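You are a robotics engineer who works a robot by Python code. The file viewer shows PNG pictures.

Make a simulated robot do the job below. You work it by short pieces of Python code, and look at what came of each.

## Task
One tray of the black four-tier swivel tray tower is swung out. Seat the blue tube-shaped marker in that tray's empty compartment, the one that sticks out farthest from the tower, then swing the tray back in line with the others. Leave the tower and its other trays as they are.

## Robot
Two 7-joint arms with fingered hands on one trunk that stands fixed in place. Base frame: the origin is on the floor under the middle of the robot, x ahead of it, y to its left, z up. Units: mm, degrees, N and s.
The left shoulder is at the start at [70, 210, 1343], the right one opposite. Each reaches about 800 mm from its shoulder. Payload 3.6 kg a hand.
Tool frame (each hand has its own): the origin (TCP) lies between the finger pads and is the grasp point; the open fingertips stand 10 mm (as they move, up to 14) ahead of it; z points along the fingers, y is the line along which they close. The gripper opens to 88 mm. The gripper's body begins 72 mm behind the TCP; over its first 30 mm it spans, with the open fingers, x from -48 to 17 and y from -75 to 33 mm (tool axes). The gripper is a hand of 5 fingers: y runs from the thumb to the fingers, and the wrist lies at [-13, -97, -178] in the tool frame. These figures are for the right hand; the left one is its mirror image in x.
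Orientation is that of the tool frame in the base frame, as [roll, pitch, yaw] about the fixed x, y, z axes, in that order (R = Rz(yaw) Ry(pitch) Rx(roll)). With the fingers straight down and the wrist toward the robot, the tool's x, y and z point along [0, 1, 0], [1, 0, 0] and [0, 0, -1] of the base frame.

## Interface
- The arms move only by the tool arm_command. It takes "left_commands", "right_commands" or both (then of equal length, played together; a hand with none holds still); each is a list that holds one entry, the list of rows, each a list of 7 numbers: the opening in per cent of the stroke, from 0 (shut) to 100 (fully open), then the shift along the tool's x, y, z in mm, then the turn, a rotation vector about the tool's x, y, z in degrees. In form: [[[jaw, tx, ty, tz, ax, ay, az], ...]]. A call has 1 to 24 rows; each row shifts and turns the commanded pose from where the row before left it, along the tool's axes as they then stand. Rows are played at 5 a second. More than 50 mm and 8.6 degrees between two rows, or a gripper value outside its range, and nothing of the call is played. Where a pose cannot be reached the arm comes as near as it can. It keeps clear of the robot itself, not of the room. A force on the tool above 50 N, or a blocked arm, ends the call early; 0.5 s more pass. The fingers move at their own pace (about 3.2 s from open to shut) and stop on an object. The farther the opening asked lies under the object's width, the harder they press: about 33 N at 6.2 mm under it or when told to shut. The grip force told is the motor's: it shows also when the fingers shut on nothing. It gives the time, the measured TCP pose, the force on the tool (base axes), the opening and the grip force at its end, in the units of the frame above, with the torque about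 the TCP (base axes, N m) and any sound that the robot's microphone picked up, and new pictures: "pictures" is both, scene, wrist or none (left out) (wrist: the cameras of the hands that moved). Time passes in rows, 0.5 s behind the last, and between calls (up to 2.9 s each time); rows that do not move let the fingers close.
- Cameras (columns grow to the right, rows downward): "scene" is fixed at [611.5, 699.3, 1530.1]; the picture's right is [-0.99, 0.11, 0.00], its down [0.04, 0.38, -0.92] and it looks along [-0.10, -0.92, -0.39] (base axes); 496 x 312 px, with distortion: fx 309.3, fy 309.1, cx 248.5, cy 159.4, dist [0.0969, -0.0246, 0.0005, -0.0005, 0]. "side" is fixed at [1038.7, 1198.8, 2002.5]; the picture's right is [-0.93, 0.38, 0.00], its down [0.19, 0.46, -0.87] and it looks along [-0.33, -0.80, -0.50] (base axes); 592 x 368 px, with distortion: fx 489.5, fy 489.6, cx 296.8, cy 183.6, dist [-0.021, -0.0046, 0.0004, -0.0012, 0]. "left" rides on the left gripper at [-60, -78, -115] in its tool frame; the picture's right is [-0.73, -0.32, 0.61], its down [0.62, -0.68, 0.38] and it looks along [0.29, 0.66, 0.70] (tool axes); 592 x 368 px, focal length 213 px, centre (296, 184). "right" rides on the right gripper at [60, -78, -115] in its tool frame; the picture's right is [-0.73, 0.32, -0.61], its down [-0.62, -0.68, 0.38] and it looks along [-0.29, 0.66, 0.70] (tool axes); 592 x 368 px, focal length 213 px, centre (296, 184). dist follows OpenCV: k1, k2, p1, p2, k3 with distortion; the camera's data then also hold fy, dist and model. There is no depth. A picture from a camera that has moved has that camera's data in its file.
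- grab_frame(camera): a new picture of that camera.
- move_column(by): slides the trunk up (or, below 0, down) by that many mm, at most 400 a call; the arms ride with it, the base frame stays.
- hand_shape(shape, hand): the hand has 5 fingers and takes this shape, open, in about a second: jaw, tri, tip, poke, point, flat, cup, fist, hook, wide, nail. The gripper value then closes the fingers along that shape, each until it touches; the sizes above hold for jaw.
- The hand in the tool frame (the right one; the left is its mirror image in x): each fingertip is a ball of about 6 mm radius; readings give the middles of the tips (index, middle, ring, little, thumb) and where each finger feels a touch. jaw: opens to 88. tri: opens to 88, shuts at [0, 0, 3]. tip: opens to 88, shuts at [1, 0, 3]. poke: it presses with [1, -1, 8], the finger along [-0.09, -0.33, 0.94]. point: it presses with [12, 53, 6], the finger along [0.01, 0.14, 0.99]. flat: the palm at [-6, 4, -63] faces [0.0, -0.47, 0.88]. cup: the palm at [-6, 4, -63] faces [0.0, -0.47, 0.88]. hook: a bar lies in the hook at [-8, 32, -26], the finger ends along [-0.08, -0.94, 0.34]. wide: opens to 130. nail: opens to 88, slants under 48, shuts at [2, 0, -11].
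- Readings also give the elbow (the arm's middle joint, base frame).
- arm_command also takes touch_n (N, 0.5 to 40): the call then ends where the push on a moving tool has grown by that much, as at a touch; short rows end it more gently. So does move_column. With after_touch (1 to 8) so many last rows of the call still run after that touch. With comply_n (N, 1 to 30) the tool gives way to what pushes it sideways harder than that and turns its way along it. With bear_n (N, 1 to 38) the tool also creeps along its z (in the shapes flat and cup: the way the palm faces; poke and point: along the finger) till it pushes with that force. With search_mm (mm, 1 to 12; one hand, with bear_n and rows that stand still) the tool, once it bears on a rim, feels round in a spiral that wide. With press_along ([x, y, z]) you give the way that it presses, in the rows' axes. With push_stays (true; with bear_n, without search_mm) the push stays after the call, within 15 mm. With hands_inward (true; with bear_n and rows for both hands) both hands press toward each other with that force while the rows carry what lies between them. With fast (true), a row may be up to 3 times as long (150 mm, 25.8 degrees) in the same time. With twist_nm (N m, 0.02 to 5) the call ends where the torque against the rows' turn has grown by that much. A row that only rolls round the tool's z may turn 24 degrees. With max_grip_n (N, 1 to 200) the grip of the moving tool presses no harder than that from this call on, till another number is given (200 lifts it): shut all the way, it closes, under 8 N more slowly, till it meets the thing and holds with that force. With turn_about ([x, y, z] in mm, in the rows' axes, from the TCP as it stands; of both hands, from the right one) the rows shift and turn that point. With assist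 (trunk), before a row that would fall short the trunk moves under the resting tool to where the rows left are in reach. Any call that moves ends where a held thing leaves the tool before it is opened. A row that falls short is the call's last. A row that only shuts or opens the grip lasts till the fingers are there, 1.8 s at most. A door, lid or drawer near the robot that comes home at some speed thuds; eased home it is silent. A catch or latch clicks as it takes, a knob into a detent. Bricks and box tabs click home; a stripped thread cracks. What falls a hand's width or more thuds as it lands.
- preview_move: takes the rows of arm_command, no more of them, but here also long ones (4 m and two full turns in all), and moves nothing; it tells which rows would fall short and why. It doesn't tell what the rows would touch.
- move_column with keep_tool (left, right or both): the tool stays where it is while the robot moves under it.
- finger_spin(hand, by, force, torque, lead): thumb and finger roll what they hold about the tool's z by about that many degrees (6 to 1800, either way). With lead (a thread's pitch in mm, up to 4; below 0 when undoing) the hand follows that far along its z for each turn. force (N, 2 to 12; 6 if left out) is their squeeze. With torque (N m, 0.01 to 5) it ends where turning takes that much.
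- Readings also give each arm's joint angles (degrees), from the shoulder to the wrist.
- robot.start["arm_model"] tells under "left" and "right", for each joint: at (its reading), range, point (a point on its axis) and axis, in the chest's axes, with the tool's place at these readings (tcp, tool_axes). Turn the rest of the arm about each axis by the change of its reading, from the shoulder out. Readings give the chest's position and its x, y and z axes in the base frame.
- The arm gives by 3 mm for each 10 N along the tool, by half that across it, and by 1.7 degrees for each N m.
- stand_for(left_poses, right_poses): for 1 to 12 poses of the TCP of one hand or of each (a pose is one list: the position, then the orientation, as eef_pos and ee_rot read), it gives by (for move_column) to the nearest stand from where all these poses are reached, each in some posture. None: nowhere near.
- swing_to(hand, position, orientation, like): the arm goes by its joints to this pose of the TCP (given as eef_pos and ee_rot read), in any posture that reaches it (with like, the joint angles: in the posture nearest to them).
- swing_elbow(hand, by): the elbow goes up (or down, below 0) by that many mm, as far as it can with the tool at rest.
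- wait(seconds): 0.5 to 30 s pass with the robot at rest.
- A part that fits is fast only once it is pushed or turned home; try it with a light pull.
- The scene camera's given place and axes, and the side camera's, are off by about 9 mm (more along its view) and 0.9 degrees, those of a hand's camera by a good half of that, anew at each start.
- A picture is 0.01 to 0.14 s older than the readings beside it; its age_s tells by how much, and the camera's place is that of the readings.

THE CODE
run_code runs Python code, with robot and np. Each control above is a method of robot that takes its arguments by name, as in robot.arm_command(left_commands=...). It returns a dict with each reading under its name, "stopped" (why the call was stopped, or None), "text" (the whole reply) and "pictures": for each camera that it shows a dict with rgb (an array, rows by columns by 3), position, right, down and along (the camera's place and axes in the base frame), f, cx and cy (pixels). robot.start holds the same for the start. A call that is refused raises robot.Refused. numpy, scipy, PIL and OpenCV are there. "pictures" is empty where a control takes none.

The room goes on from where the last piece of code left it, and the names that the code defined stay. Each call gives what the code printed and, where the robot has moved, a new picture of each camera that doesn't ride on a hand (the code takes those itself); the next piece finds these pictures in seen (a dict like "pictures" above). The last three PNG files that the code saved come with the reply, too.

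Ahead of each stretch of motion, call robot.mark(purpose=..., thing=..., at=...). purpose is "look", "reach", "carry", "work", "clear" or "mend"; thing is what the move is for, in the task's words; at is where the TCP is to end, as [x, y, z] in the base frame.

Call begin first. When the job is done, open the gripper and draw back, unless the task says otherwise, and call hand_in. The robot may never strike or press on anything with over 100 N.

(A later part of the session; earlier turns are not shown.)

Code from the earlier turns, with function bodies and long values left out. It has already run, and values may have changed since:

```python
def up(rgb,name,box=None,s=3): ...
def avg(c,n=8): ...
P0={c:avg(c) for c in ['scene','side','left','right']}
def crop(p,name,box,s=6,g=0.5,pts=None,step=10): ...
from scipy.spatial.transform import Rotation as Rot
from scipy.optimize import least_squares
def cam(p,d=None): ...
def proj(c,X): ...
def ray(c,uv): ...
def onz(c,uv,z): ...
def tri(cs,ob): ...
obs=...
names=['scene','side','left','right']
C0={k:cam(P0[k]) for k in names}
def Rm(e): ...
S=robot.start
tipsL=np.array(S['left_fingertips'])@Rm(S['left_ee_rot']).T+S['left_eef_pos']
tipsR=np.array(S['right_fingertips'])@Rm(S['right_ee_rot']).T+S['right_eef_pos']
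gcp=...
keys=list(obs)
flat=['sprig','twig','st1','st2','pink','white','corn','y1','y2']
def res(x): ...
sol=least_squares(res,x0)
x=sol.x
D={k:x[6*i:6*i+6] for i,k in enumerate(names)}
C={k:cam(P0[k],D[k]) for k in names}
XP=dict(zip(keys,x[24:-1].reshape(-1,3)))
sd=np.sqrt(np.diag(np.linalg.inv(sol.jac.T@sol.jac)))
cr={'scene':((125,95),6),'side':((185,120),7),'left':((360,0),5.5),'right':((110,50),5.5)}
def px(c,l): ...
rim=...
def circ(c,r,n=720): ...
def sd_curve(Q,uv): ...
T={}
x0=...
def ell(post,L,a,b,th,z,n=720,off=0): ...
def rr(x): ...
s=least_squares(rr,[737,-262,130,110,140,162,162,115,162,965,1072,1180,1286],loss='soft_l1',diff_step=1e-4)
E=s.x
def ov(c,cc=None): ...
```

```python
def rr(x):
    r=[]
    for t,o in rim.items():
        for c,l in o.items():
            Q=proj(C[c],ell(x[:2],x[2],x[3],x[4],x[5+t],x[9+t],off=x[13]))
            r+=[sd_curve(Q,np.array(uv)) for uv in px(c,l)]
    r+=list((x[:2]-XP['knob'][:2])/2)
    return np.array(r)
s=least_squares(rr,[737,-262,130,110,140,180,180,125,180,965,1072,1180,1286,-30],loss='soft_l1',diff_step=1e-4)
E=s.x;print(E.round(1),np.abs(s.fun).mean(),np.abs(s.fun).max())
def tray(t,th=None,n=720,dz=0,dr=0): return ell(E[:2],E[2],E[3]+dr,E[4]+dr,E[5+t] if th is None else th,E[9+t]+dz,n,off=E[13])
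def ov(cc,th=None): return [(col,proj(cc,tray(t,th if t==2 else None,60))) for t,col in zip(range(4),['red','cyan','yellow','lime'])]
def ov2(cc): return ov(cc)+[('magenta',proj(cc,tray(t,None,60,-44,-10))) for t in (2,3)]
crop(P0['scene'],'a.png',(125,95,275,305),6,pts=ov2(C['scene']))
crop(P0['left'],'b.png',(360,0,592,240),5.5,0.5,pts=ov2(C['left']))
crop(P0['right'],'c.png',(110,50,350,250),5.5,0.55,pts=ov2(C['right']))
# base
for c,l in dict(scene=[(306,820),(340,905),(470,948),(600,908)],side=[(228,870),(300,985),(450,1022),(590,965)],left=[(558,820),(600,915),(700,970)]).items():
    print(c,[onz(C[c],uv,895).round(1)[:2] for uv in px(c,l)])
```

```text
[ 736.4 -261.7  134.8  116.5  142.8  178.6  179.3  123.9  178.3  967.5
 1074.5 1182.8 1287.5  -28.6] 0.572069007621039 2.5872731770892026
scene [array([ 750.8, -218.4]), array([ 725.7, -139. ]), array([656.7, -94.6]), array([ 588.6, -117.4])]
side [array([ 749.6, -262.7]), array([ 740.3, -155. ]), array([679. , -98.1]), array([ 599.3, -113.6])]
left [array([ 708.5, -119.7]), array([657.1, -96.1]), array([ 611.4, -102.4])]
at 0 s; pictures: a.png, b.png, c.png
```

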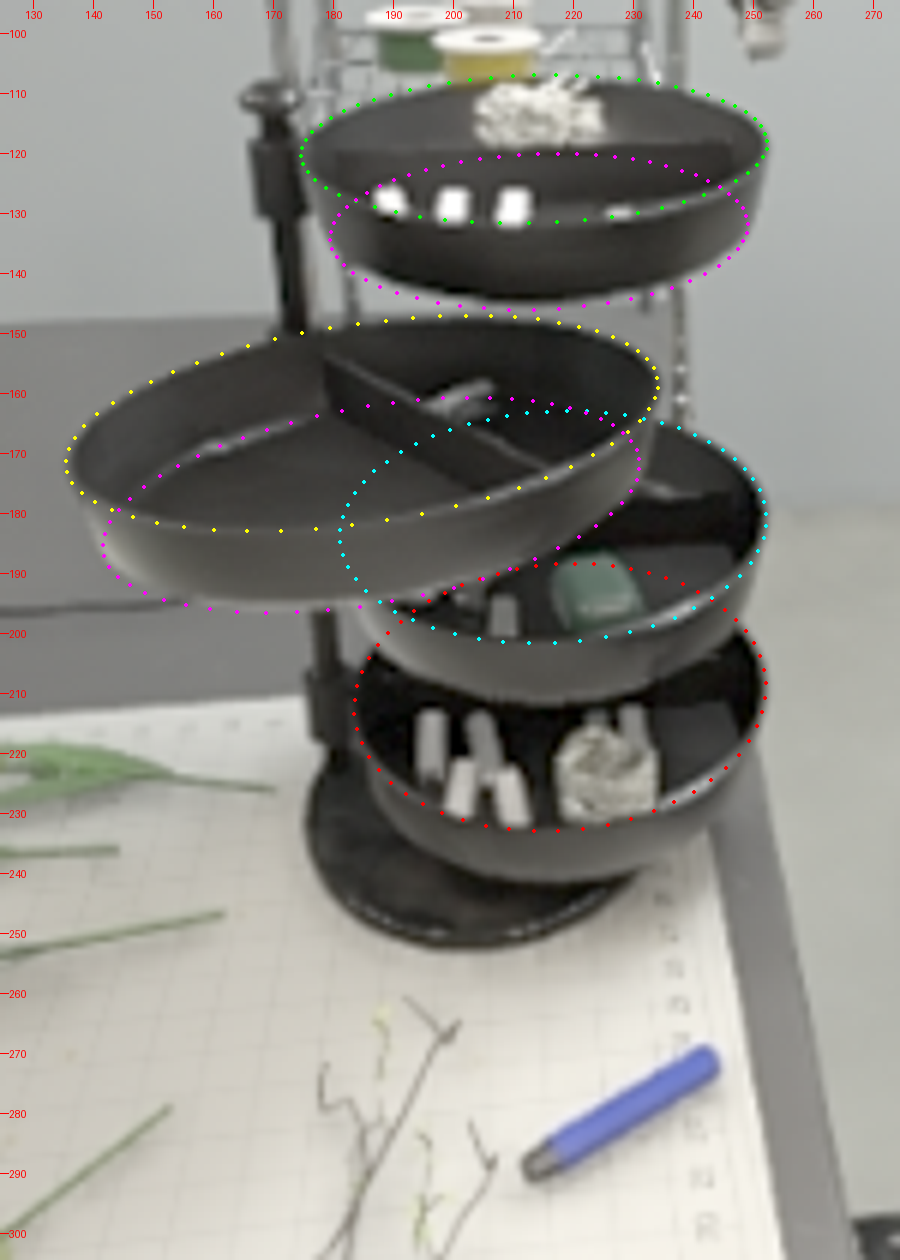

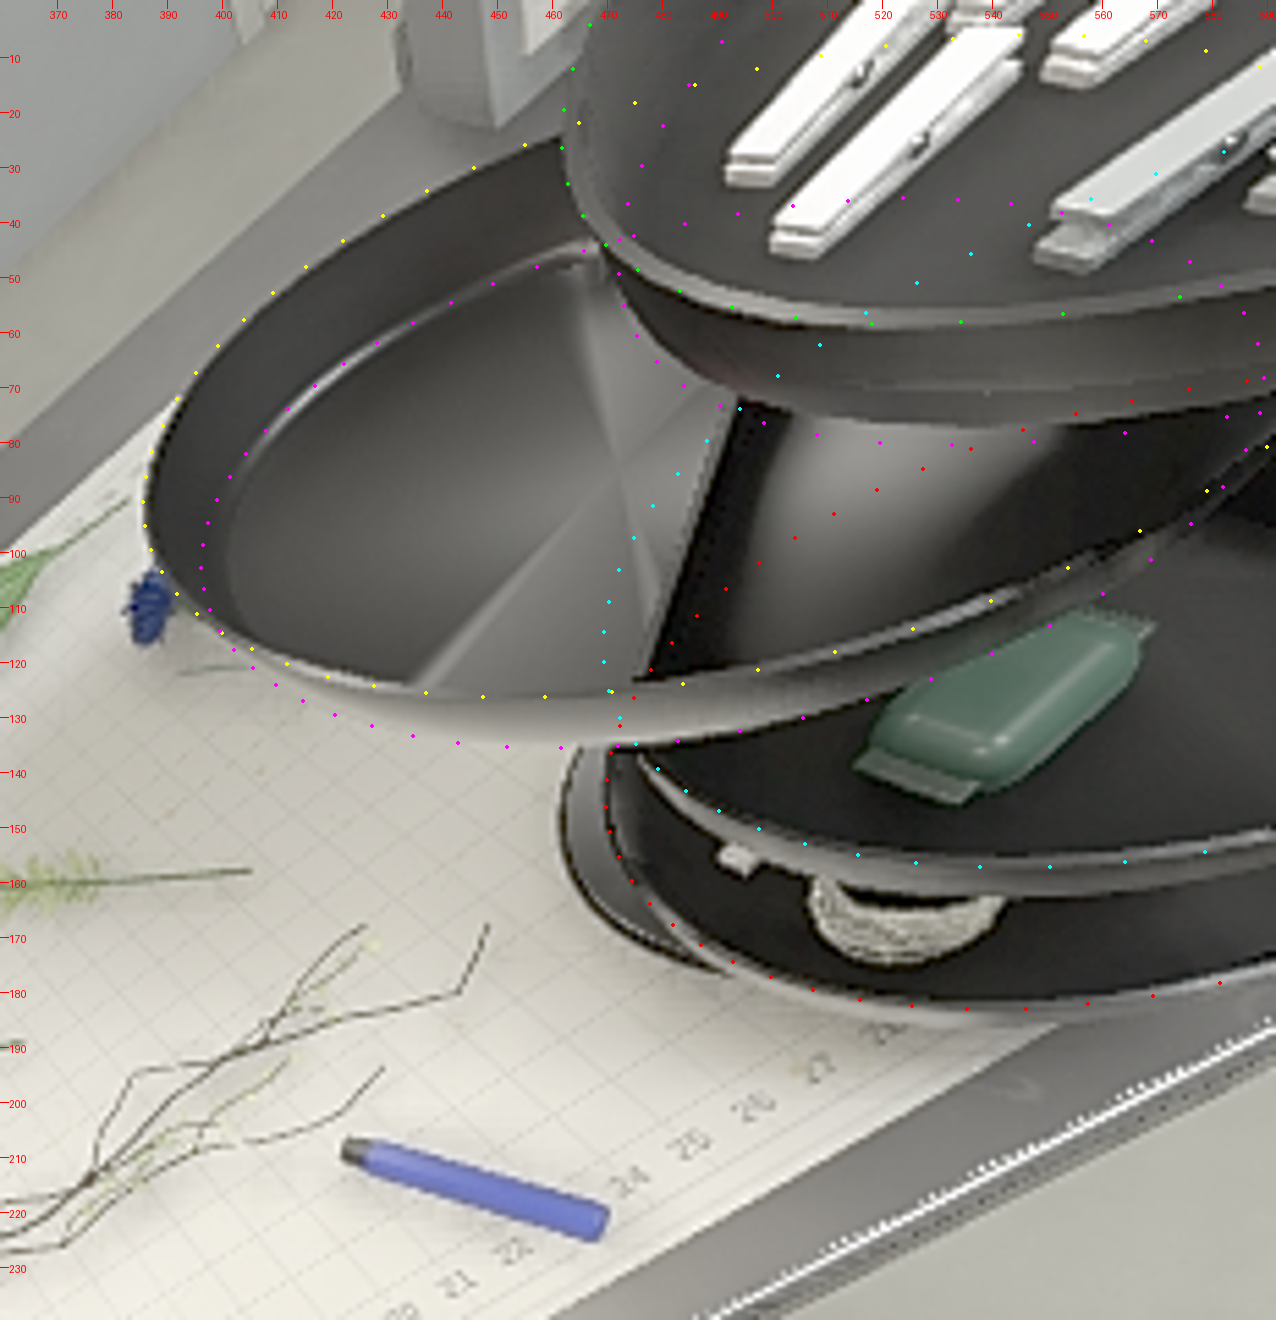

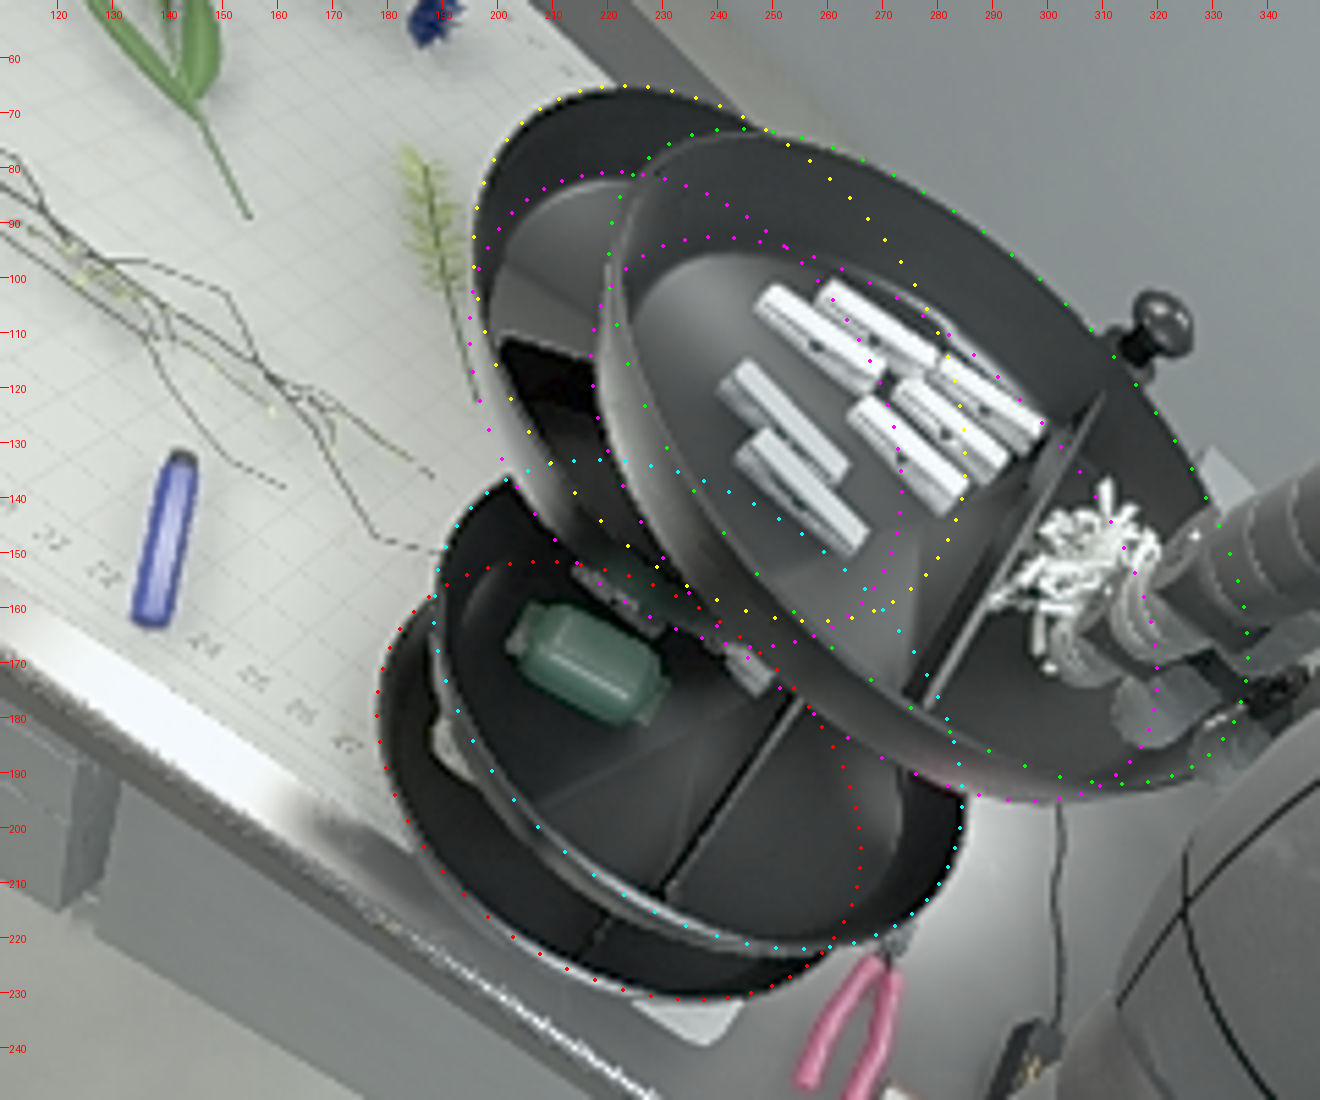

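```python
def ori(psi,alpha=0):
    # fingers down, tool y toward heading psi, leaned forward by alpha
    p=np.radians(psi);y=np.array([np.cos(p),np.sin(p),0]);z=np.array([0,0,-1.]);x=np.cross(y,z)
    a=np.radians(alpha)
    return np.c_[x,y*np.cos(a)-z*np.sin(a),z*np.cos(a)+y*np.sin(a)]
def eul(R): return Rot.from_matrix(R).as_euler('xyz',degrees=True)
def mkrows(p0,R0,poses):
    rows=[];p=np.array(p0,float);R=R0
    for j,q,Q in poses:
        rows.append([float(j)]+list(map(float,R.T@(np.array(q)-p)))+list(map(float,Rot.from_matrix(R.T@Q).as_rotvec(degrees=True))))
        p=np.array(q,float);R=Q
    return rows
def pose(r): return np.array(r['left_eef_pos'],float),Rm(r['left_ee_rot'])
def uv2(u,v,th=None):
    th=np.radians(E[7] if th is None else th);U=np.array([np.cos(th),np.sin(th)]);V=np.array([-U[1],U[0]]);return E[:2]+u*U+v*V
def flatR(h,pitch=0):
    # flat left hand, thumb up, fingers heading h, palm to its right
    h=np.radians(h);f=np.array([np.cos(h),np.sin(h),0]);n=np.array([np.sin(h),-np.cos(h),0]);dn=np.array([0,0,-1.])
    a=np.radians(pitch);f,dn=f*np.cos(a)+dn*np.sin(a),dn*np.cos(a)-f*np.sin(a)
    c,s=0.882,0.471;k=np.hypot(c,s);c/=k;s/=k
    return np.c_[dn,c*f-s*n,s*f+c*n]
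print(np.linalg.det(flatR(-44)),np.linalg.det(ori(-57,20)))
p0,R0=pose(S)
seq=[(45,[585,32,960],ori(-57)),(45,[585,32,903],ori(-57)),(0,[585,60,1100],ori(-57,5)),(0,[610,50,1225],ori(-55,15)),(0,[704,-84,1225],ori(-53,20)),(0,[704,-84,1157],ori(-53,20))]
r=robot.preview_move(left_commands=[mkrows(p0,R0,seq)]);print(r['text'])
for a in (10,15,20):
  for psi in (-48,-53,-57):
    r=robot.preview_move(left_commands=[mkrows(p0,R0,seq[:4]+[(0,[704,-84,1225],ori(psi,a)),(0,[704,-84,1157],ori(psi,a))])]);print(a,psi,r['text'][:400])
crop(P0['side'],'a.png',(295,10,410,110),10,0.8)
crop(P0['scene'],'b.png',(235,0,420,115),7,0.8)
```

```text
1.0 1.0
left hand would fall short: row 1, 2, 3, 4, 5, 6 (row 1: joint 1, 2 at its end (1 is at the shoulder); short by 182.0 mm and 21.0 degrees; another posture of the arm reaches the last pose; with assist the robot looks for a place from which the rows are in reach)
left fingertips at the last pose, as now bent (base frame): [[726.0, -126.0, 1171.0], [738.0, -118.0, 1171.0], [749.0, -109.0, 1173.0], [755.0, -95.0, 1188.0], [674.0, -48.0, 1138.0]]
10 -48 left hand would fall short: row 1, 2, 3, 4, 5, 6 (row 1: joint 1, 2 at its end (1 is at the shoulder); short by 182.0 mm and 21.0 degrees; another posture of the arm reaches the last pose; with assist the robot looks for a place from which the rows are in reach)
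left fingertips at the last pose, as now bent (base frame): [[731.0, -125.0, 1163.0], [742.0, -116.0, 1162.0], [752.0, -107.0, 1165.0], [
10 -53 left hand would fall short: row 1, 2, 3, 4, 5, 6 (row 1: joint 1, 2 at its end (1 is at the shoulder); short by 182.0 mm and 21.0 degrees; another posture of the arm reaches the last pose; with assist the robot looks for a place from which the rows are in reach)
left fingertips at the last pose, as now bent (base frame): [[728.0, -127.0, 1163.0], [739.0, -120.0, 1162.0], [750.0, -111.0, 1165.0], [
10 -57 left hand would fall short: row 1, 2, 3, 4, 5, 6 (row 1: joint 1, 2 at its end (1 is at the shoulder); short by 182.0 mm and 21.0 degrees; the last pose is in reach with the trunk moved by -50.0 mm; with assist the robot looks for a place from which the rows are in reach)
left fingertips at the last pose, as now bent (base frame): [[725.0, -129.0, 1163.0], [737.0, -122.0, 1162.0], [748.0, -114.0, 
15 -48 left hand would fall short: row 1, 2, 3, 4, 5, 6 (row 1: joint 1, 2 at its end (1 is at the shoulder); short by 182.0 mm and 21.0 degrees; another posture of the arm reaches the last pose; with assist the robot looks for a place from which the rows are in reach)
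left fingertips at the last pose, as now bent (base frame): [[731.0, -124.0, 1167.0], [742.0, -116.0, 1166.0], [752.0, -106.0, 1169.0], [
15 -53 left hand would fall short: row 1, 2, 3, 4, 5, 6 (row 1: joint 1, 2 at its end (1 is at the shoulder); short by 182.0 mm and 21.0 degrees; another posture of the arm reaches the last pose; with assist the robot looks for a place from which the rows are in reach)
left fingertips at the last pose, as now bent (base frame): [[727.0, -127.0, 1167.0], [739.0, -119.0, 1166.0], [750.0, -110.0, 1169.0], [
15 -57 left hand would fall short: row 1, 2, 3, 4, 5, 6 (row 1: joint 1, 2 at its end (1 is at the shoulder); short by 182.0 mm and 21.0 degrees; another posture of the arm reaches the last pose; with assist the robot looks for a place from which the rows are in reach)
left fingertips at the last pose, as now bent (base frame): [[724.0, -128.0, 1167.0], [737.0, -122.0, 1166.0], [748.0, -113.0, 1169.0], [
20 -48 left hand would fall short: row 1, 2, 3, 4, 5, 6 (row 1: joint 1, 2 at its end (1 is at the shoulder); short by 182.0 mm and 21.0 degrees; another posture of the arm reaches the last pose; with assist the robot looks for a place from which the rows are in reach)
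left fingertips at the last pose, as now bent (base frame): [[730.0, -123.0, 1171.0], [741.0, -115.0, 1171.0], [751.0, -105.0, 1173.0], [
20 -53 left hand would fall short: row 1, 2, 3, 4, 5, 6 (row 1: joint 1, 2 at its end (1 is at the shoulder); short by 182.0 mm and 21.0 degrees; another posture of the arm reaches the last pose; with assist the robot looks for a place from which the rows are in reach)
left fingertips at the last pose, as now bent (base frame): [[726.0, -126.0, 1171.0], [738.0, -118.0, 1171.0], [749.0, -109.0, 1173.0], [
20 -57 left hand would fall short: row 1, 2, 3, 4, 5, 6 (row 1: joint 1, 2 at its end (1 is at the shoulder); short by 182.0 mm and 21.0 degrees; another posture of the arm reaches the last pose; with assist the robot looks for a place from which the rows are in reach)
left fingertips at the last pose, as now bent (base frame): [[723.0, -127.0, 1171.0], [736.0, -121.0, 1171.0], [747.0, -112.0, 1173.0], [
at 0 s; pictures: scene, side, a.png, b.png
```

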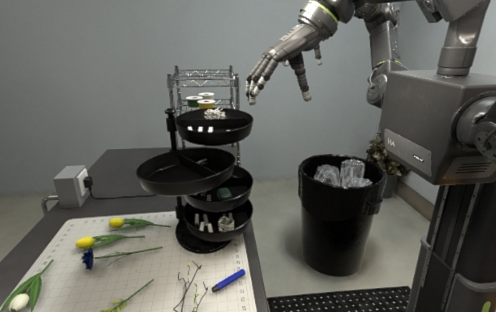

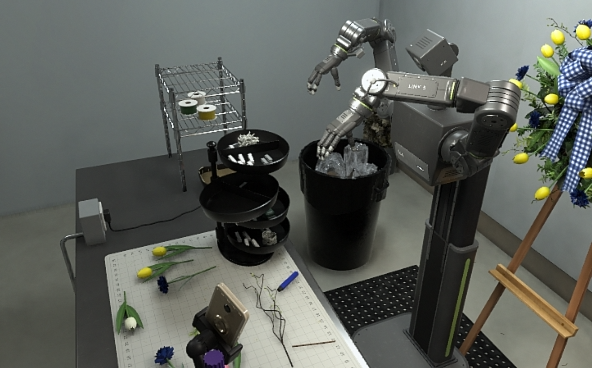

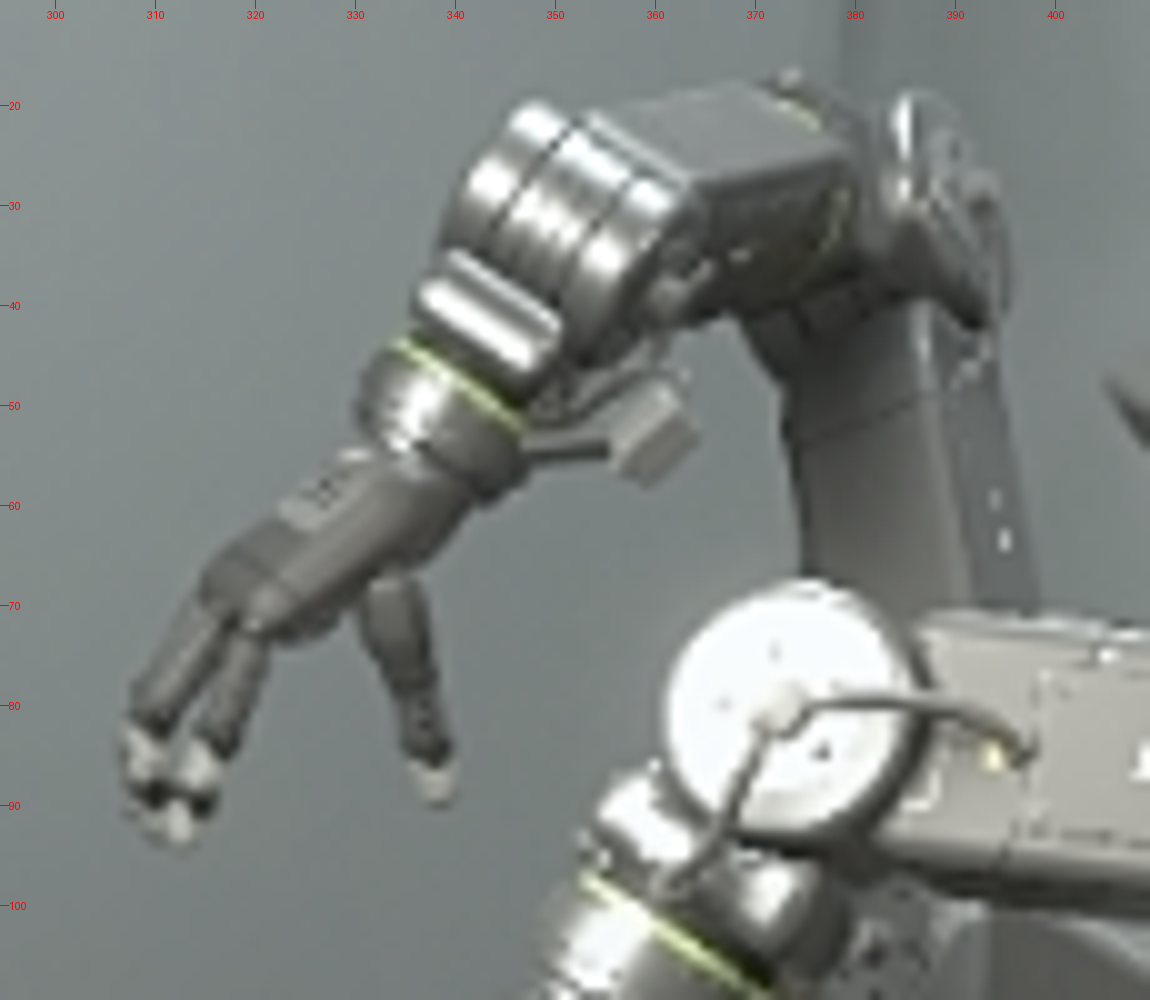

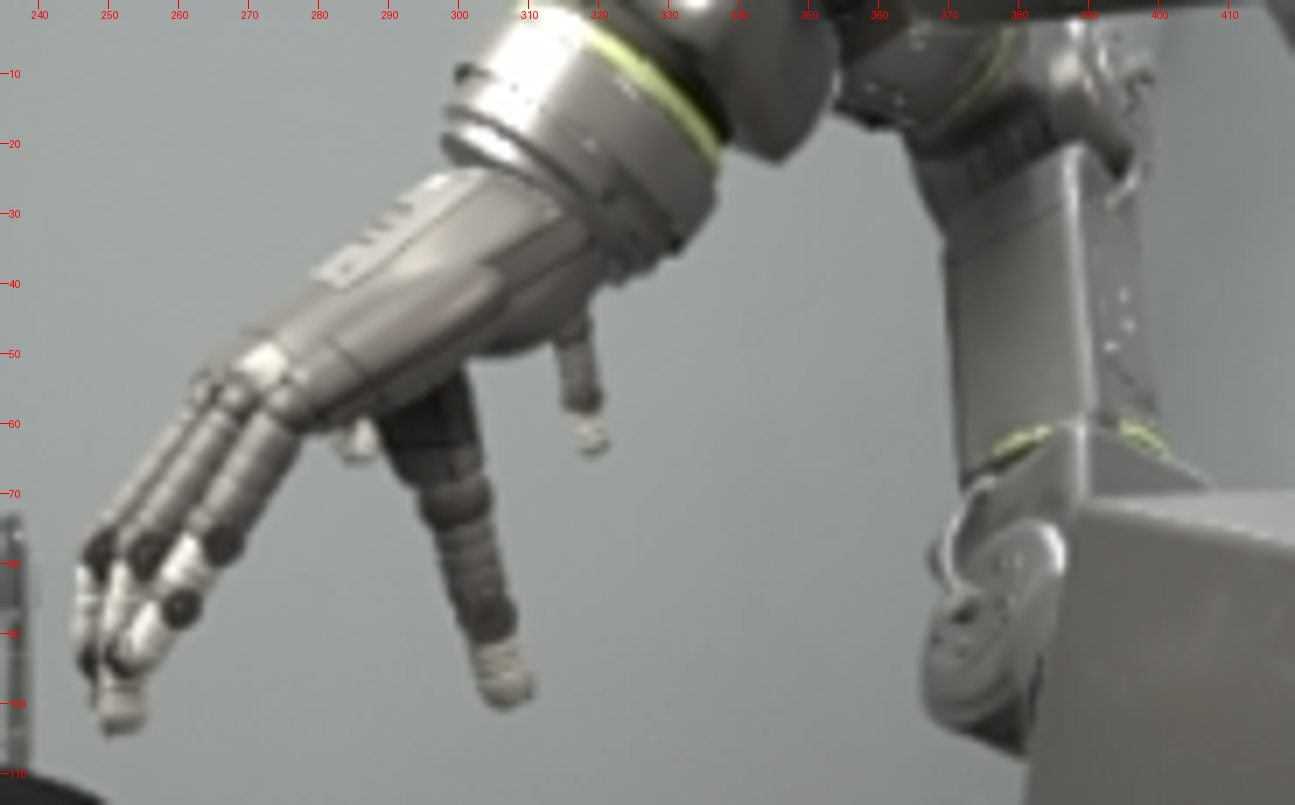

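```python
AM=S['arm_model']['left'];q_at=np.array(AM['at']);LIM=np.array(AM['range']);PT=np.array(AM['point']);AX=np.array(AM['axis']);AX=AX/np.linalg.norm(AX,axis=1)[:,None]
CH=np.array(S['chest position']);CA=np.array(S['chest axes']).T
TA=np.array(AM['tool_axes']).T
def rodr(a,t):
    K=np.array([[0,-a[2],a[1]],[a[2],0,-a[0]],[-a[1],a[0],0]]);return np.eye(3)+np.sin(t)*K+(1-np.cos(t))*K@K
def fk(q,dz=0):
    R=np.eye(3);t=np.zeros(3);pts=[]
    for i in range(7):
        pts.append(R@PT[i]+t)
        Ri=rodr(AX[i],np.radians(q[i]-q_at[i]));ti=PT[i]-Ri@PT[i]
        t=R@ti+t;R=R@Ri
    o=CH+[0,0,dz]
    return CA@(R@np.array(AM['tcp'])+t)+o,CA@R@TA,np.array(pts)@CA.T+o
print(fk(q_at))
def ik(p,R,q0,dz=0,w=0.02,qr=None):
    qr=q0 if qr is None else qr
    def f(q):
        a,B,_=fk(q,dz);return np.r_[a-p,5*Rot.from_matrix(R.T@B).as_rotvec(degrees=True),w*(q-qr)]
    s=least_squares(f,np.clip(q0,LIM[:,0]+1.1,LIM[:,1]-1.1),bounds=(LIM[:,0]+1,LIM[:,1]-1));return s.x,np.linalg.norm(s.fun[:6])
rng=np.random.default_rng(0)
def sols(p,R,dz=0,n=25):
    out=[]
    for i in range(n):
        q,e=ik(np.array(p,float),R,rng.uniform(LIM[:,0],LIM[:,1]),dz,w=0.005)
        if e<1: out.append(q)
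    return sorted(out,key=lambda q:(q[5]>0,q[2]))
np.set_printoptions(suppress=True,linewidth=160)
Rf=flatR(-44)
for nm,p,R in [('grasp',[585,32,903],ori(-57)),('place',[704,-84,1157],ori(-53,20)),('push0',np.array([790,-38.6,1162])-Rf@[8,75,-20],Rf),('push1',np.array([582,-89,1162])-flatR(10)@[8,75,-20],flatR(10)),('start',p0,R0)]:
    print(nm,np.round(p))
    for q in sols(p,R): print('  ',q.round(0),fk(q)[2][3].round(0))
```

```text
(array([ 489.43044,  161.07608, 1414.61687]), array([[-7.01650000e-04,  1.00000288e+00,  5.00440000e-04],
       [ 1.00000021e+00,  6.99400000e-04, -7.99200000e-04],
       [-7.99550000e-04,  5.00090000e-04, -1.00000333e+00]]), array([[  69.82968,  142.82988, 1343.24069],
       [  69.80252,  210.72988, 1343.26106],
       [  96.68338,  265.82002, 1411.83739],
       [ 182.18708,  376.80452, 1577.14274],
       [ 259.14006,  320.12922, 1597.21038],
       [ 392.49172,  173.78392, 1592.36651],
       [ 425.62591,  173.71037, 1548.41668]]))
grasp [585  32 903]
   [ 41.  11. -46.  59.  55. -53. -34.] [ 285.  251. 1126.]
   [ 34.   0. -20.  59.  37. -64. -46.] [ 262.  201. 1103.]
   [ 32.  -4. -12.  59.  30. -66. -50.] [ 257.  181. 1101.]
   [ 32.  -8.  -5.  59.  25. -68. -54.] [ 254.  166. 1101.]
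   [  85.    7. -146.   59.    8.   11.  102.] [ 373.  231. 1292.]
   [  85.    7. -146.   59.    8.   11.  102.] [ 373.  231. 1292.]
   [  84.    7. -144.   59.    1.   11.  106.] [ 372.  234. 1290.]
   [  75.   16. -119.   59.  -66.   19.  152.] [ 357.  271. 1249.]
   [  34.   -0.  -20.   59. -144.   64.  134.] [ 262.  200. 1103.]
   [  32.  -14.    5.   59. -163.   70.  120.] [ 252.  141. 1105.]
place [ 704  -84 1157]
   [ 101.   -5. -142.   42. -163.  -23.  -67.] [ 373.  169. 1380.]
   [ 101.   -5. -142.   42. -163.  -23.  -67.] [ 373.  169. 1380.]
   [ 84.   4. -89.  42. 110. -32. -29.] [ 376.  201. 1313.]
   [ 82.   3. -82.  42. 101. -35. -27.] [ 375.  200. 1302.]
   [ 81.   3. -79.  42.  98. -36. -27.] [ 374.  200. 1298.]
   [ 78.   2. -71.  42.  90. -39. -27.] [ 372.  197. 1287.]
   [ 72.  -1. -53.  42.  74. -46. -28.] [ 367.  185. 1265.]
   [ 66.  -7. -29.  42.  53. -54. -34.] [ 357.  158. 1244.]
   [ 64. -22.  12.  42.  20. -64. -48.] [ 340.  101. 1242.]
   [  98.   -1. -128.   42.  -10.   23.  127.] [ 376.  183. 1366.]
   [  73.   -0.  -55.   42. -105.   45.  152.] [ 367.  186. 1267.]
   [  63.  -17.   -2.   42. -149.   61.  137.] [ 345.  120. 1238.]
   [  64.  -22.   12.   42. -160.   64.  132.] [ 340.  101. 1243.]
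push0 [ 712.  -37. 1170.]
push1 [ 535. -151. 1170.]
   [ 46.   6. -80.  98. -40. -69. 171.] [ 296.  216. 1134.]
   [ 29.  -0. -61.  98. -49. -55. 155.] [ 229.  185. 1081.]
   [ 25.  -2. -57.  98. -50. -52. 151.] [ 213.  174. 1073.]
   [ 16.  -9. -47.  98. -53. -43. 141.] [ 171.  140. 1061.]
   [  4. -22. -35.  98. -53. -28. 123.] [ 115.   80. 1068.]
   [  4. -22. -35.  98. -53. -28. 123.] [ 115.   80. 1068.]
   [ 27.  -1. -59.  98. 131.  54. -27.] [ 222.  180. 1077.]
   [ 10. -15. -41.  98. 126.  35. -47.] [ 142.  112. 1061.]
   [  4. -22. -35.  98. 127.  28. -57.] [ 115.   80. 1068.]
   [  4. -22. -35.  98. 127.  28. -57.] [ 115.   80. 1068.]
start [ 492.  162. 1423.]
   [ 143.   43. -109.  103.   99.  -80.   57.] [ 224.  401. 1530.]
   [ 143.   43. -109.  103.   99.  -80.   57.] [ 224.  401. 1530.]
   [ 143.   43. -109.  103.   99.  -80.   57.] [ 224.  401. 1530.]
   [-18. 146.  45. 103. 115. -63.  52.] [ 174.  365. 1589.]
   [-18. 146.  45. 103. 115. -63.  52.] [ 174.  365. 1589.]
   [-21. 144.  49. 103. 112. -65.  53.] [ 182.  374. 1580.]
   [-35. 137.  69. 103. 101. -78.  57.] [ 219.  399. 1536.]
   [ 143.   43. -109.  103.  -81.   80. -123.] [ 224.  401. 1530.]
   [ 143.   43. -109.  103.  -81.   80. -123.] [ 224.  401. 1530.]
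   [ -33.  138.   65.  103.  -78.   76. -123.] [ 213.  396. 1544.]
at 0 s; pictures: none, as the robot has not moved
```

```python
def family(p,R,dz=0):
    out=[]
    for seed in ([40,10,-46,59,55,-53,-34],[40,10,-46,59,-125,53,146],[75,16,-119,59,-66,19,152],[75,16,-119,59,114,-19,-28]):
        q=np.array(seed,float)
        for j3 in range(-140,1,20):
            def f(v):
                qq=np.insert(v,2,j3);a,B,_=fk(qq,dz);return np.r_[a-p,5*Rot.from_matrix(R.T@B).as_rotvec(degrees=True)]
            s=least_squares(f,np.delete(q,2),bounds=(np.delete(LIM[:,0],2),np.delete(LIM[:,1],2)))
            qq=np.insert(s.x,2,j3)
            if np.linalg.norm(s.fun)<1 and not any(np.abs(qq-o).max()<2 for o in out): out.append(qq)
    return out
def dev(qa,qb):
    P=np.array([fk(qa+(qb-qa)*t)[0] for t in np.linspace(0,1,21)]);a,b=P[0],P[-1];d=(b-a)
    t=np.clip((P-a)@d/(d@d),0,1);return np.linalg.norm(P-a-np.outer(t,d),axis=1).max(),P
for p,R in [([565,65,1020],ori(-57,5)),([540,150,1100],ori(-40,5))]:
    print(p)
    for q in family(np.array(p,float),R):
        m,P=dev(q_at,q);print(q.round(0),fk(q)[2][3].round(0),round(m),P[10].round(0),P[:,2].min().round(0))
for d in (900,1000,1100,1200): print(C['side']['pos']+d*ray(C['side'],(228,310)))
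```

```text
[565, 65, 1020]
[ 102.   24. -140.   87.  146.   -6.  -43.] [ 356.  318. 1382.] 283 [ 527.  355. 1188.] 1020.0
[  91.   32. -120.   87.   98.  -19.   -8.] [ 342.  354. 1332.] 327 [ 521.  426. 1189.] 1020.0
[  78.   36. -100.   87.   85.  -31.   -7.] [ 326.  370. 1282.] 341 [ 511.  455. 1203.] 1020.0
[ 64.  36. -80.  87.  76. -42. -10.] [ 309.  370. 1232.] 348 [ 504.  469. 1213.] 1020.0
[ 51.  32. -60.  87.  68. -53. -15.] [ 291.  354. 1183.] 355 [ 499.  478. 1216.] 1020.0
[ 40.  24. -40.  87.  58. -65. -23.] [ 270.  318. 1136.] 365 [ 492.  488. 1213.] 1013.0
[ 31.  10. -20.  87.  44. -78. -34.] [ 251.  255. 1098.] 384 [ 483.  504. 1205.] 1001.0
[ 102.   24. -140.   87.  -34.    6.  137.] [ 356.  318. 1382.] 416 [ 591.  495. 1196.] 1020.0
[  91.   32. -120.   87.  -82.   19.  172.] [ 342.  354. 1332.] 419 [ 595.  531. 1288.] 1020.0
[  64.   36.  -80.   87. -104.   42.  170.] [ 309.  370. 1232.] 378 [ 593.  508. 1371.] 1020.0
[  51.   32.  -60.   87. -112.   53.  165.] [ 291.  354. 1183.] 358 [ 591.  489. 1393.] 1020.0
[  40.   24.  -40.   87. -122.   65.  157.] [ 270.  318. 1136.] 345 [ 585.  474. 1409.] 1020.0
[  31.   10.  -20.   87. -136.   78.  146.] [ 251.  255. 1098.] 343 [ 571.  474. 1421.] 1020.0
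[540, 150, 1100]
[ 116.   43. -140.  108.   71.  -16.   39.] [ 291.  407. 1429.] 301 [ 512.  415. 1227.] 1100.0
[ 103.   51. -120.  108.   72.  -29.   28.] [ 280.  434. 1375.] 306 [ 494.  442. 1246.] 1100.0
[  87.   55. -100.  108.   70.  -39.   22.] [ 270.  444. 1328.] 305 [ 485.  452. 1259.] 1100.0
[ 71.  55. -80. 108.  67. -47.  17.] [ 262.  444. 1284.] 300 [ 482.  453. 1267.] 1100.0
[ 56.  51. -60. 108.  63. -57.  11.] [ 253.  434. 1237.] 295 [ 481.  450. 1269.] 1100.0
[ 42.  43. -40. 108.  58. -68.   4.] [ 244.  407. 1183.] 294 [ 478.  448. 1264.] 1100.0
[ 905.3493478   566.62784103 1374.16458367]
[ 890.72511738  496.30584389 1304.58765787]
[ 876.10088696  425.98384676 1235.01073208]
[ 861.47665654  355.66184962 1165.43380628]
at 0 s; pictures: none, as the robot has not moved
```

```python
from scipy.optimize import minimize
DZ=-120
pre=np.array([575,48,975.]);Rg=ori(-57)
def cost(q,verb=False):
    F=[fk(q_at+(q-q_at)*t,DZ) for t in np.linspace(0,1,13)]
    P=np.array([f[0] for f in F]);a,b=P[0],P[-1];d=b-a
    t=np.clip((P-a)@d/(d@d),0,1);dv=np.linalg.norm(P-a-np.outer(t,d),axis=1).max()
    L=np.linalg.norm(np.diff(P,axis=0),axis=1).sum()+np.linalg.norm(pre-b)
    Rs=[f[1] for f in F]+[Rg]
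    A=sum(np.degrees(np.arccos(np.clip((np.trace(Rs[i].T@Rs[i+1])-1)/2,-1,1))) for i in range(len(Rs)-1))
    if verb: print(q.round(0),'len',round(L),'ang',round(A),'dev',round(dv),b.round(0),eul(F[-1][1]).round(0),F[-1][2][3].round(0));print(P[::2].round(0).tolist())
    return L+1.5*A+0.5*max(0,dv-165)**2+0.5*max(0,1030-P[:,2].min())**2
for j2m in (50,60,70):
    s=minimize(cost,[65,j2m,-75,110,65,-50,20],bounds=[(50,100),(20,j2m),(-130,-20),(30,130),(-150,150),(-72,-15),(-150,150)],method='L-BFGS-B',options=dict(eps=1e-3))
    cost(s.x,True)
print(np.linalg.norm(pre-(p0+[0,0,DZ])))
for nm,p,R in [('grasp',[585,32,903],ori(-57)),('place',[704,-84,1157],ori(-53,20)),('push0',np.array([787,-27.5,1162])-flatR(-40)@[8,89,-16],flatR(-40)),('push1',np.array([568,-85,1162])-flatR(-28)@[8,89,-16],flatR(-28))]:
    print(nm)
    for q in family(np.array(p,float),R,DZ):
        if q[5]<0: print('  ',q.round(0),fk(q,DZ)[2][3].round(0))
```

```text
[ 50.  50. -20. 130. 102. -60.  13.] len 779 ang 125 dev 168 [ 390.   76. 1235.] [144.  19.  22.] [ 244.  439. 1112.]
[[489.0, 161.0, 1295.0], [473.0, 259.0, 1304.0], [452.0, 313.0, 1280.0], [441.0, 313.0, 1244.0], [438.0, 263.0, 1218.0], [428.0, 177.0, 1216.0], [390.0, 76.0, 1235.0]]
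[ 50.  60. -20. 130. 103. -57.  11.] len 723 ang 111 dev 167 [ 406.  115. 1231.] [147.  15.  30.] [ 211.  471. 1140.]
[[489.0, 161.0, 1295.0], [474.0, 254.0, 1305.0], [453.0, 308.0, 1287.0], [441.0, 316.0, 1256.0], [437.0, 279.0, 1229.0], [431.0, 206.0, 1220.0], [406.0, 115.0, 1231.0]]
[ 50.  70. -20. 130.  96. -72.   5.] len 693 ang 75 dev 158 [ 416.  201. 1181.] [166.   0.  41.] [ 175.  496. 1171.]
[[489.0, 161.0, 1295.0], [471.0, 258.0, 1304.0], [445.0, 321.0, 1286.0], [427.0, 344.0, 1250.0], [421.0, 326.0, 1214.0], [421.0, 274.0, 1189.0], [416.0, 201.0, 1181.0]]
357.0304608853423
grasp
   [ 102.   15. -140.   78.  143.  -13.  -33.] [ 369.  270. 1263.]
   [  91.   23. -120.   78.  105.  -25.  -10.] [ 362.  307. 1216.]
   [  79.   27. -100.   78.   88.  -37.   -7.] [ 351.  324. 1166.]
   [ 67.  27. -80.  78.  76. -48.  -9.] [ 336.  324. 1116.]
   [ 55.  23. -60.  78.  64. -60. -15.] [ 318.  307. 1068.]
   [ 45.  15. -40.  78.  52. -71. -22.] [ 298.  270. 1025.]
place
   [ 107.    0. -120.   41.  154.  -33.  -36.] [ 367.  188. 1300.]
   [ 100.    3. -100.   41.  126.  -38.  -27.] [ 373.  197. 1274.]
   [ 93.   3. -80.  41. 103. -45. -22.] [ 377.  197. 1247.]
   [ 87.   0. -60.  41.  83. -52. -21.] [ 377.  188. 1221.]
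   [ 81.  -4. -40.  41.  64. -59. -24.] [ 374.  170. 1199.]
   [ 78. -11. -20.  41.  46. -66. -29.] [ 368.  145. 1186.]
   [ 76. -18.   0.  41.  29. -70. -35.] [ 361.  118. 1183.]
push0
   [ 73.  15. -60.  46. 144. -41.   8.] [ 363.  267. 1146.]
   [ 67.  10. -40.  46. 120. -47.  16.] [ 359.  247. 1122.]
   [ 63.   3. -20.  45.  99. -54.  19.] [ 355.  219. 1106.]
   [ 61.  -5.   0.  45.  79. -63.  19.] [ 352.  187. 1101.]
push1
   [ 123.   15. -140.  121.  -36.  -55. -115.] [ 334.  274. 1369.]
   [ 51.  29. -60. 121.  14. -33. 134.] [ 296.  337. 1057.]
   [ 33.  15. -40. 121.  30. -41. 100.] [253. 273. 984.]
   [ 18. -11. -20. 121.  36. -59.  65.] [188. 141. 948.]
   [ 69.  35. -80. 121.  -5. -31. 167.] [ 322.  362. 1131.]
at 0 s; pictures: none, as the robot has not moved
```

```python
for q in ([55,66,-55,120,72,-55,8],[55,66,-45,122,78,-62,5],[50,68,-40,120,78,-65,5],[55,62,-45,125,80,-62,5],[50,70,-30,120,85,-68,5],[45,70,-30,115,82,-68,5]):
    cost(np.array(q,float),True)
qe=np.array([55,45,-60,112,70,-58,0.])
ps=[(60,fk(q_at+(qe-q_at)*t)[0]+[2,0,8],fk(q_at+(qe-q_at)*t)[1]) for t in np.linspace(0.1,1,10)]
ps+=[(j,np.array(p)+[0,0,120],R) for j,p,R in seq]
print(robot.preview_move(left_commands=[mkrows(p0,R0,ps)])['text'])
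pl=[list(map(float,np.r_[p,eul(R)])) for p,R in [([585,32,903],ori(-57)),([704,-84,1157],ori(-53,18)),([704,-84,1215],ori(-53,20)),(np.array([792,-18,1162])-flatR(-40)@[8,89,-16],flatR(-40)),(np.array([568,-85,1162])-flatR(-28)@[8,89,-16],flatR(-28))]]
print(robot.stand_for(left_poses=pl)['text'])
```

```text
[ 55.  66. -55. 120.  72. -55.   8.] len 788 ang 81 dev 241 [ 494.  197. 1027.] [173.  -2.  48.] [ 199.  481. 1153.]
[[489.0, 161.0, 1295.0], [489.0, 295.0, 1294.0], [472.0, 386.0, 1251.0], [464.0, 418.0, 1180.0], [472.0, 387.0, 1107.0], [488.0, 306.0, 1054.0], [494.0, 197.0, 1027.0]]
[ 55.  66. -45. 122.  78. -62.   5.] len 755 ang 79 dev 222 [ 486.  200. 1082.] [171.  -3.  46.] [ 199.  483. 1158.]
[[489.0, 161.0, 1295.0], [484.0, 286.0, 1299.0], [465.0, 371.0, 1264.0], [455.0, 401.0, 1204.0], [463.0, 374.0, 1143.0], [479.0, 300.0, 1100.0], [486.0, 200.0, 1082.0]]
[ 50.  68. -40. 120.  78. -65.   5.] len 762 ang 76 dev 209 [ 488.  235. 1071.] [174.  -2.  51.] [ 185.  488. 1155.]
[[489.0, 161.0, 1295.0], [485.0, 284.0, 1299.0], [466.0, 371.0, 1266.0], [455.0, 407.0, 1207.0], [460.0, 390.0, 1144.0], [475.0, 327.0, 1095.0], [488.0, 235.0, 1071.0]]
[ 55.  62. -45. 125.  80. -62.   5.] len 748 ang 81 dev 229 [ 465.  154. 1085.] [169.  -0.  39.] [ 214.  472. 1147.]
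[[489.0, 161.0, 1295.0], [482.0, 285.0, 1295.0], [462.0, 365.0, 1257.0], [453.0, 385.0, 1194.0], [459.0, 346.0, 1135.0], [470.0, 262.0, 1098.0], [465.0, 154.0, 1085.0]]
[ 50.  70. -30. 120.  85. -68.   5.] len 736 ang 76 dev 180 [ 483.  248. 1131.] [170.  -0.  52.] [ 177.  494. 1166.]
[[489.0, 161.0, 1295.0], [481.0, 274.0, 1306.0], [462.0, 354.0, 1284.0], [450.0, 391.0, 1239.0], [454.0, 381.0, 1188.0], [469.0, 329.0, 1149.0], [483.0, 248.0, 1131.0]]
[ 45.  70. -30. 115.  82. -68.   5.] len 768 ang 76 dev 184 [ 497.  281. 1091.] [174.   2.  58.] [ 171.  494. 1157.]
[[489.0, 161.0, 1295.0], [486.0, 278.0, 1304.0], [469.0, 365.0, 1280.0], [458.0, 409.0, 1229.0], [461.0, 406.0, 1170.0], [478.0, 359.0, 1121.0], [497.0, 281.0, 1091.0]]
left hand would fall short: row 11, 12, 13, 15, 16 (row 11: joint 1, 2 at its end (1 is at the shoulder); short by 77.0 mm and 6.0 degrees; another posture of the arm reaches the last pose; with assist the robot looks for a place from which the rows are in reach)
left fingertips at the last pose, as now bent (base frame): [[726.0, -126.0, 1291.0], [738.0, -118.0, 1291.0], [749.0, -109.0, 1293.0], [755.0, -95.0, 1308.0], [674.0, -48.0, 1258.0]]
solution.py:74: UserWarning: Gimbal lock detected. Setting third angle to zero since it is not possible to uniquely determine all angles.
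by: None
at 0 s; pictures: scene, side
```

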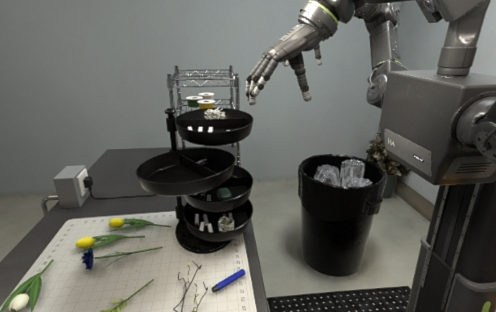

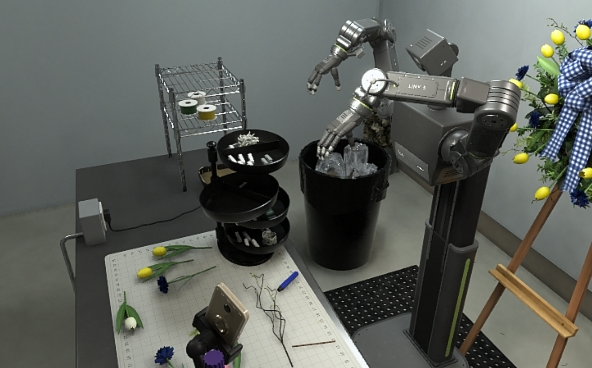

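```python
import warnings;warnings.filterwarnings('ignore')
def P6(p,R): return list(map(float,np.r_[p,eul(R)]))
for p in pl: print(np.round(p),robot.stand_for(left_poses=[p])['text'])
print(robot.stand_for(left_poses=pl[:3])['text'])
def wall(t,th,off=0):
    t=np.radians(t);u=E[2]+E[3]*np.cos(t);v=E[13]+E[4]*np.sin(t);n=np.array([np.cos(t)/E[3],np.sin(t)/E[4]]);n/=np.linalg.norm(n)
    return uv2(u+off*n[0],v+off*n[1],th),th+np.degrees(np.arctan2(n[1],n[0]))-90,-(u*n[1]-v*n[0]),u*n[0]+v*n[1]
for t in (-85,-80,-75,-70,-65):
    c,h,ln,lt=wall(t,E[7],15)
    for dh in (0,-6):
        R=flatR(h+dh,8);p=np.r_[c,1162]-R@[8,89,-16];w=p+R@[13,-97,-178]
        print(t,c.round(0),round(h+dh),round(ln),round(lt),np.hypot(*(w[:2]-[70,210])).round(0),robot.stand_for(left_poses=[P6(p,R)])['text'],robot.stand_for(left_poses=pl[:3]+[P6(p,R)])['text'])
```

```text
[585.  32. 903. 180.   0.  33.] by: -200.0
[ 704.  -84. 1157.  162.    0.   37.] by: None
[ 704.  -84. 1215.  160.   -0.   37.] by: None
[ 702.  -15. 1170.  102.   90.    0.] by: None
[ 479. -101. 1170.   90.   90.    0.] by: 0.0
by: None
-85 [809. -36.] -50 126 185 628.0 by: None by: None
-85 [809. -36.] -56 126 185 651.0 by: None by: None
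-80 [801. -28.] -44 116 198 598.0 by: None by: None
-80 [801. -28.] -50 116 198 620.0 by: None by: None
-75 [792. -20.] -38 105 210 569.0 by: None by: None
-75 [792. -20.] -44 105 210 589.0 by: None by: None
-70 [782. -13.] -32 93 220 541.0 by: -100.0 by: None
-70 [782. -13.] -38 93 220 559.0 by: -100.0 by: None
-65 [772.  -7.] -26 81 229 516.0 by: -100.0 by: None
-65 [772.  -7.] -32 81 229 531.0 by: -100.0 by: None
at 0 s; pictures: scene, side
```

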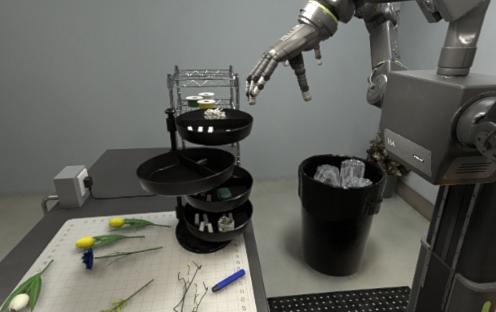

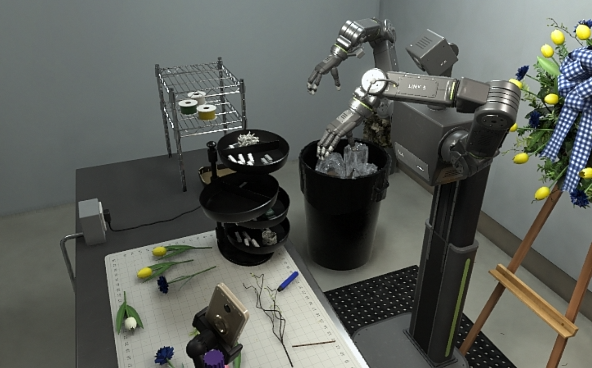

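```python
def pv(p,R,dz=DZ):
    t=robot.preview_move(left_commands=[mkrows(p0,R0,[(50,np.array(p,float)-[0,0,dz],R)])])['text'].split('\n')[0]
    return t[t.find('degrees'):][:90]
print('grasp',pv([585,32,903],ori(-57)),pv([585,32,903],ori(-57),0))
for a in (12,15,18,22):
    print('place',a,pv([704,-84,1157],ori(-53,a)),'|',pv([704,-84,1210],ori(-53,a)))
for t in (-80,-77,-75,-70):
    c,h,ln,lt=wall(t,E[7],15)
    for dh in (0,-6):
        R=flatR(h+dh,8);p=np.r_[c,1162]-R@[8,89,-16]
        print(t,dh,pv(p,R))
```

```text
grasp degrees; another posture of the arm reaches the last pose; with assist the robot looks for degrees; another posture of the arm reaches the last pose; with assist the robot looks for
place 12 degrees; another posture of the arm reaches the last pose; with assist the robot looks for | degrees; the last pose is in reach with the trunk moved by 50.0 mm; with assist the robot 
place 15 degrees; another posture of the arm reaches the last pose; with assist the robot looks for | degrees; another posture of the arm reaches the last pose; with assist the robot looks for
place 18 degrees; another posture of the arm reaches the last pose; with assist the robot looks for | degrees; another posture of the arm reaches the last pose; with assist the robot looks for
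place 22 degrees; another posture of the arm reaches the last pose; with assist the robot looks for | degrees; another posture of the arm reaches the last pose; with assist the robot looks for
-80 0 degrees; another posture of the arm reaches the last pose; with assist the robot looks for
-80 -6 degrees; no clear posture reaches the last pose from here; it does with the tool turned by
-77 0 degrees; another posture of the arm reaches the last pose; with assist the robot looks for
-77 -6 degrees; another posture of the arm reaches the last pose; with assist the robot looks for
-75 0 degrees; another posture of the arm reaches the last pose; with assist the robot looks for
-75 -6 degrees; another posture of the arm reaches the last pose; with assist the robot looks for
-70 0 degrees; another posture of the arm reaches the last pose; with assist the robot looks for
-70 -6 degrees; another posture of the arm reaches the last pose; with assist the robot looks for
at 0 s; pictures: scene, side
```

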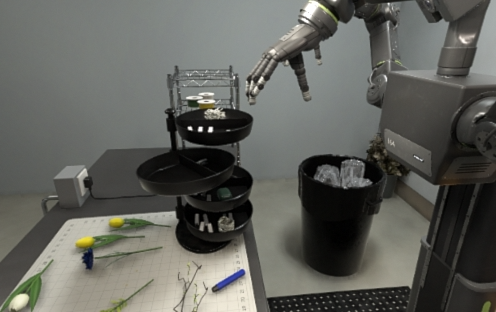

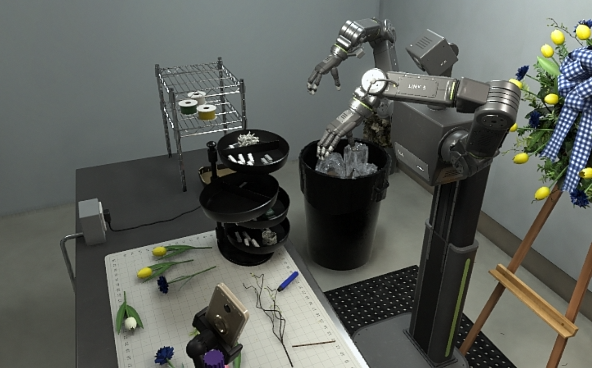

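```python
def show(r):
    print('stopped:',r['stopped'])
    for k in ['t','left_eef_pos','left_ee_rot','left_ft_force','left_width','left_grasp_force','left_fingertips','left_joint angles','left_elbow','chest position']:
        print(' ',k,r.get(k))
    ex=[k for k in r if k not in S]
    for k in ex: print(' ',k,r[k])
DZ=-100
robot.mark(purpose='reach',thing='blue tube-shaped marker',at=[585,32,903])
r=robot.move_column(by=DZ);show(r)
q1=np.array([48,70,-27,121,87,-69,5.]);p1,R1,_=fk(q1,DZ);print(p1,eul(R1),dev(q_at,q1)[0])
try:
    r=robot.swing_to(hand='left',position=list(map(float,p1+[1,0,5])),orientation=list(map(float,eul(R1))),like=list(map(float,q1)));show(r)
except robot.Refused as e: print('refused',e)
```

```text
stopped: None
  t 1.8
  left_eef_pos [490.6, 160.3, 1323.9]
  left_ee_rot [-180.0, 0.0, 90.0]
  left_ft_force [0.6, 0.1, -0.4]
  left_width 87.6
  left_grasp_force 0.1
  left_fingertips [[-4.9, 48.8, 2.0], [9.9, 50.1, 3.5], [23.3, 51.3, 0.0], [35.5, 47.8, -16.1], [0.1, -50.1, 0.8]]
  left_joint angles [-21.4, 143.4, 48.8, 105.2, 110.8, -64.9, 54.8]
  left_elbow [181.0, 379.0, 1477.5]
  chest position [2.7, -0.9, 1251.8]
[ 473.39156217  244.3560491  1154.74128065] [169.7748906    1.11039474  51.25221988] 175.33072965422798
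stopped: None
  t 5.0
  left_eef_pos [474.9, 245.4, 1160.2]
  left_ee_rot [170.0, 1.0, 51.6]
  left_ft_force [-0.1, 0.0, 0.0]
  left_width 87.9
  left_grasp_force 0.1
  left_fingertips [[-4.9, 48.8, 2.0], [9.9, 50.1, 3.5], [23.3, 51.3, 0.0], [35.5, 47.8, -16.1], [0.1, -50.1, 0.8]]
  left_joint angles [51.2, 72.3, -31.9, 121.3, 87.9, -66.3, 5.4]
  left_elbow [167.1, 496.9, 1193.0]
  chest position [1.9, 1.2, 1251.6]
at 5 s; pictures: scene, side
```

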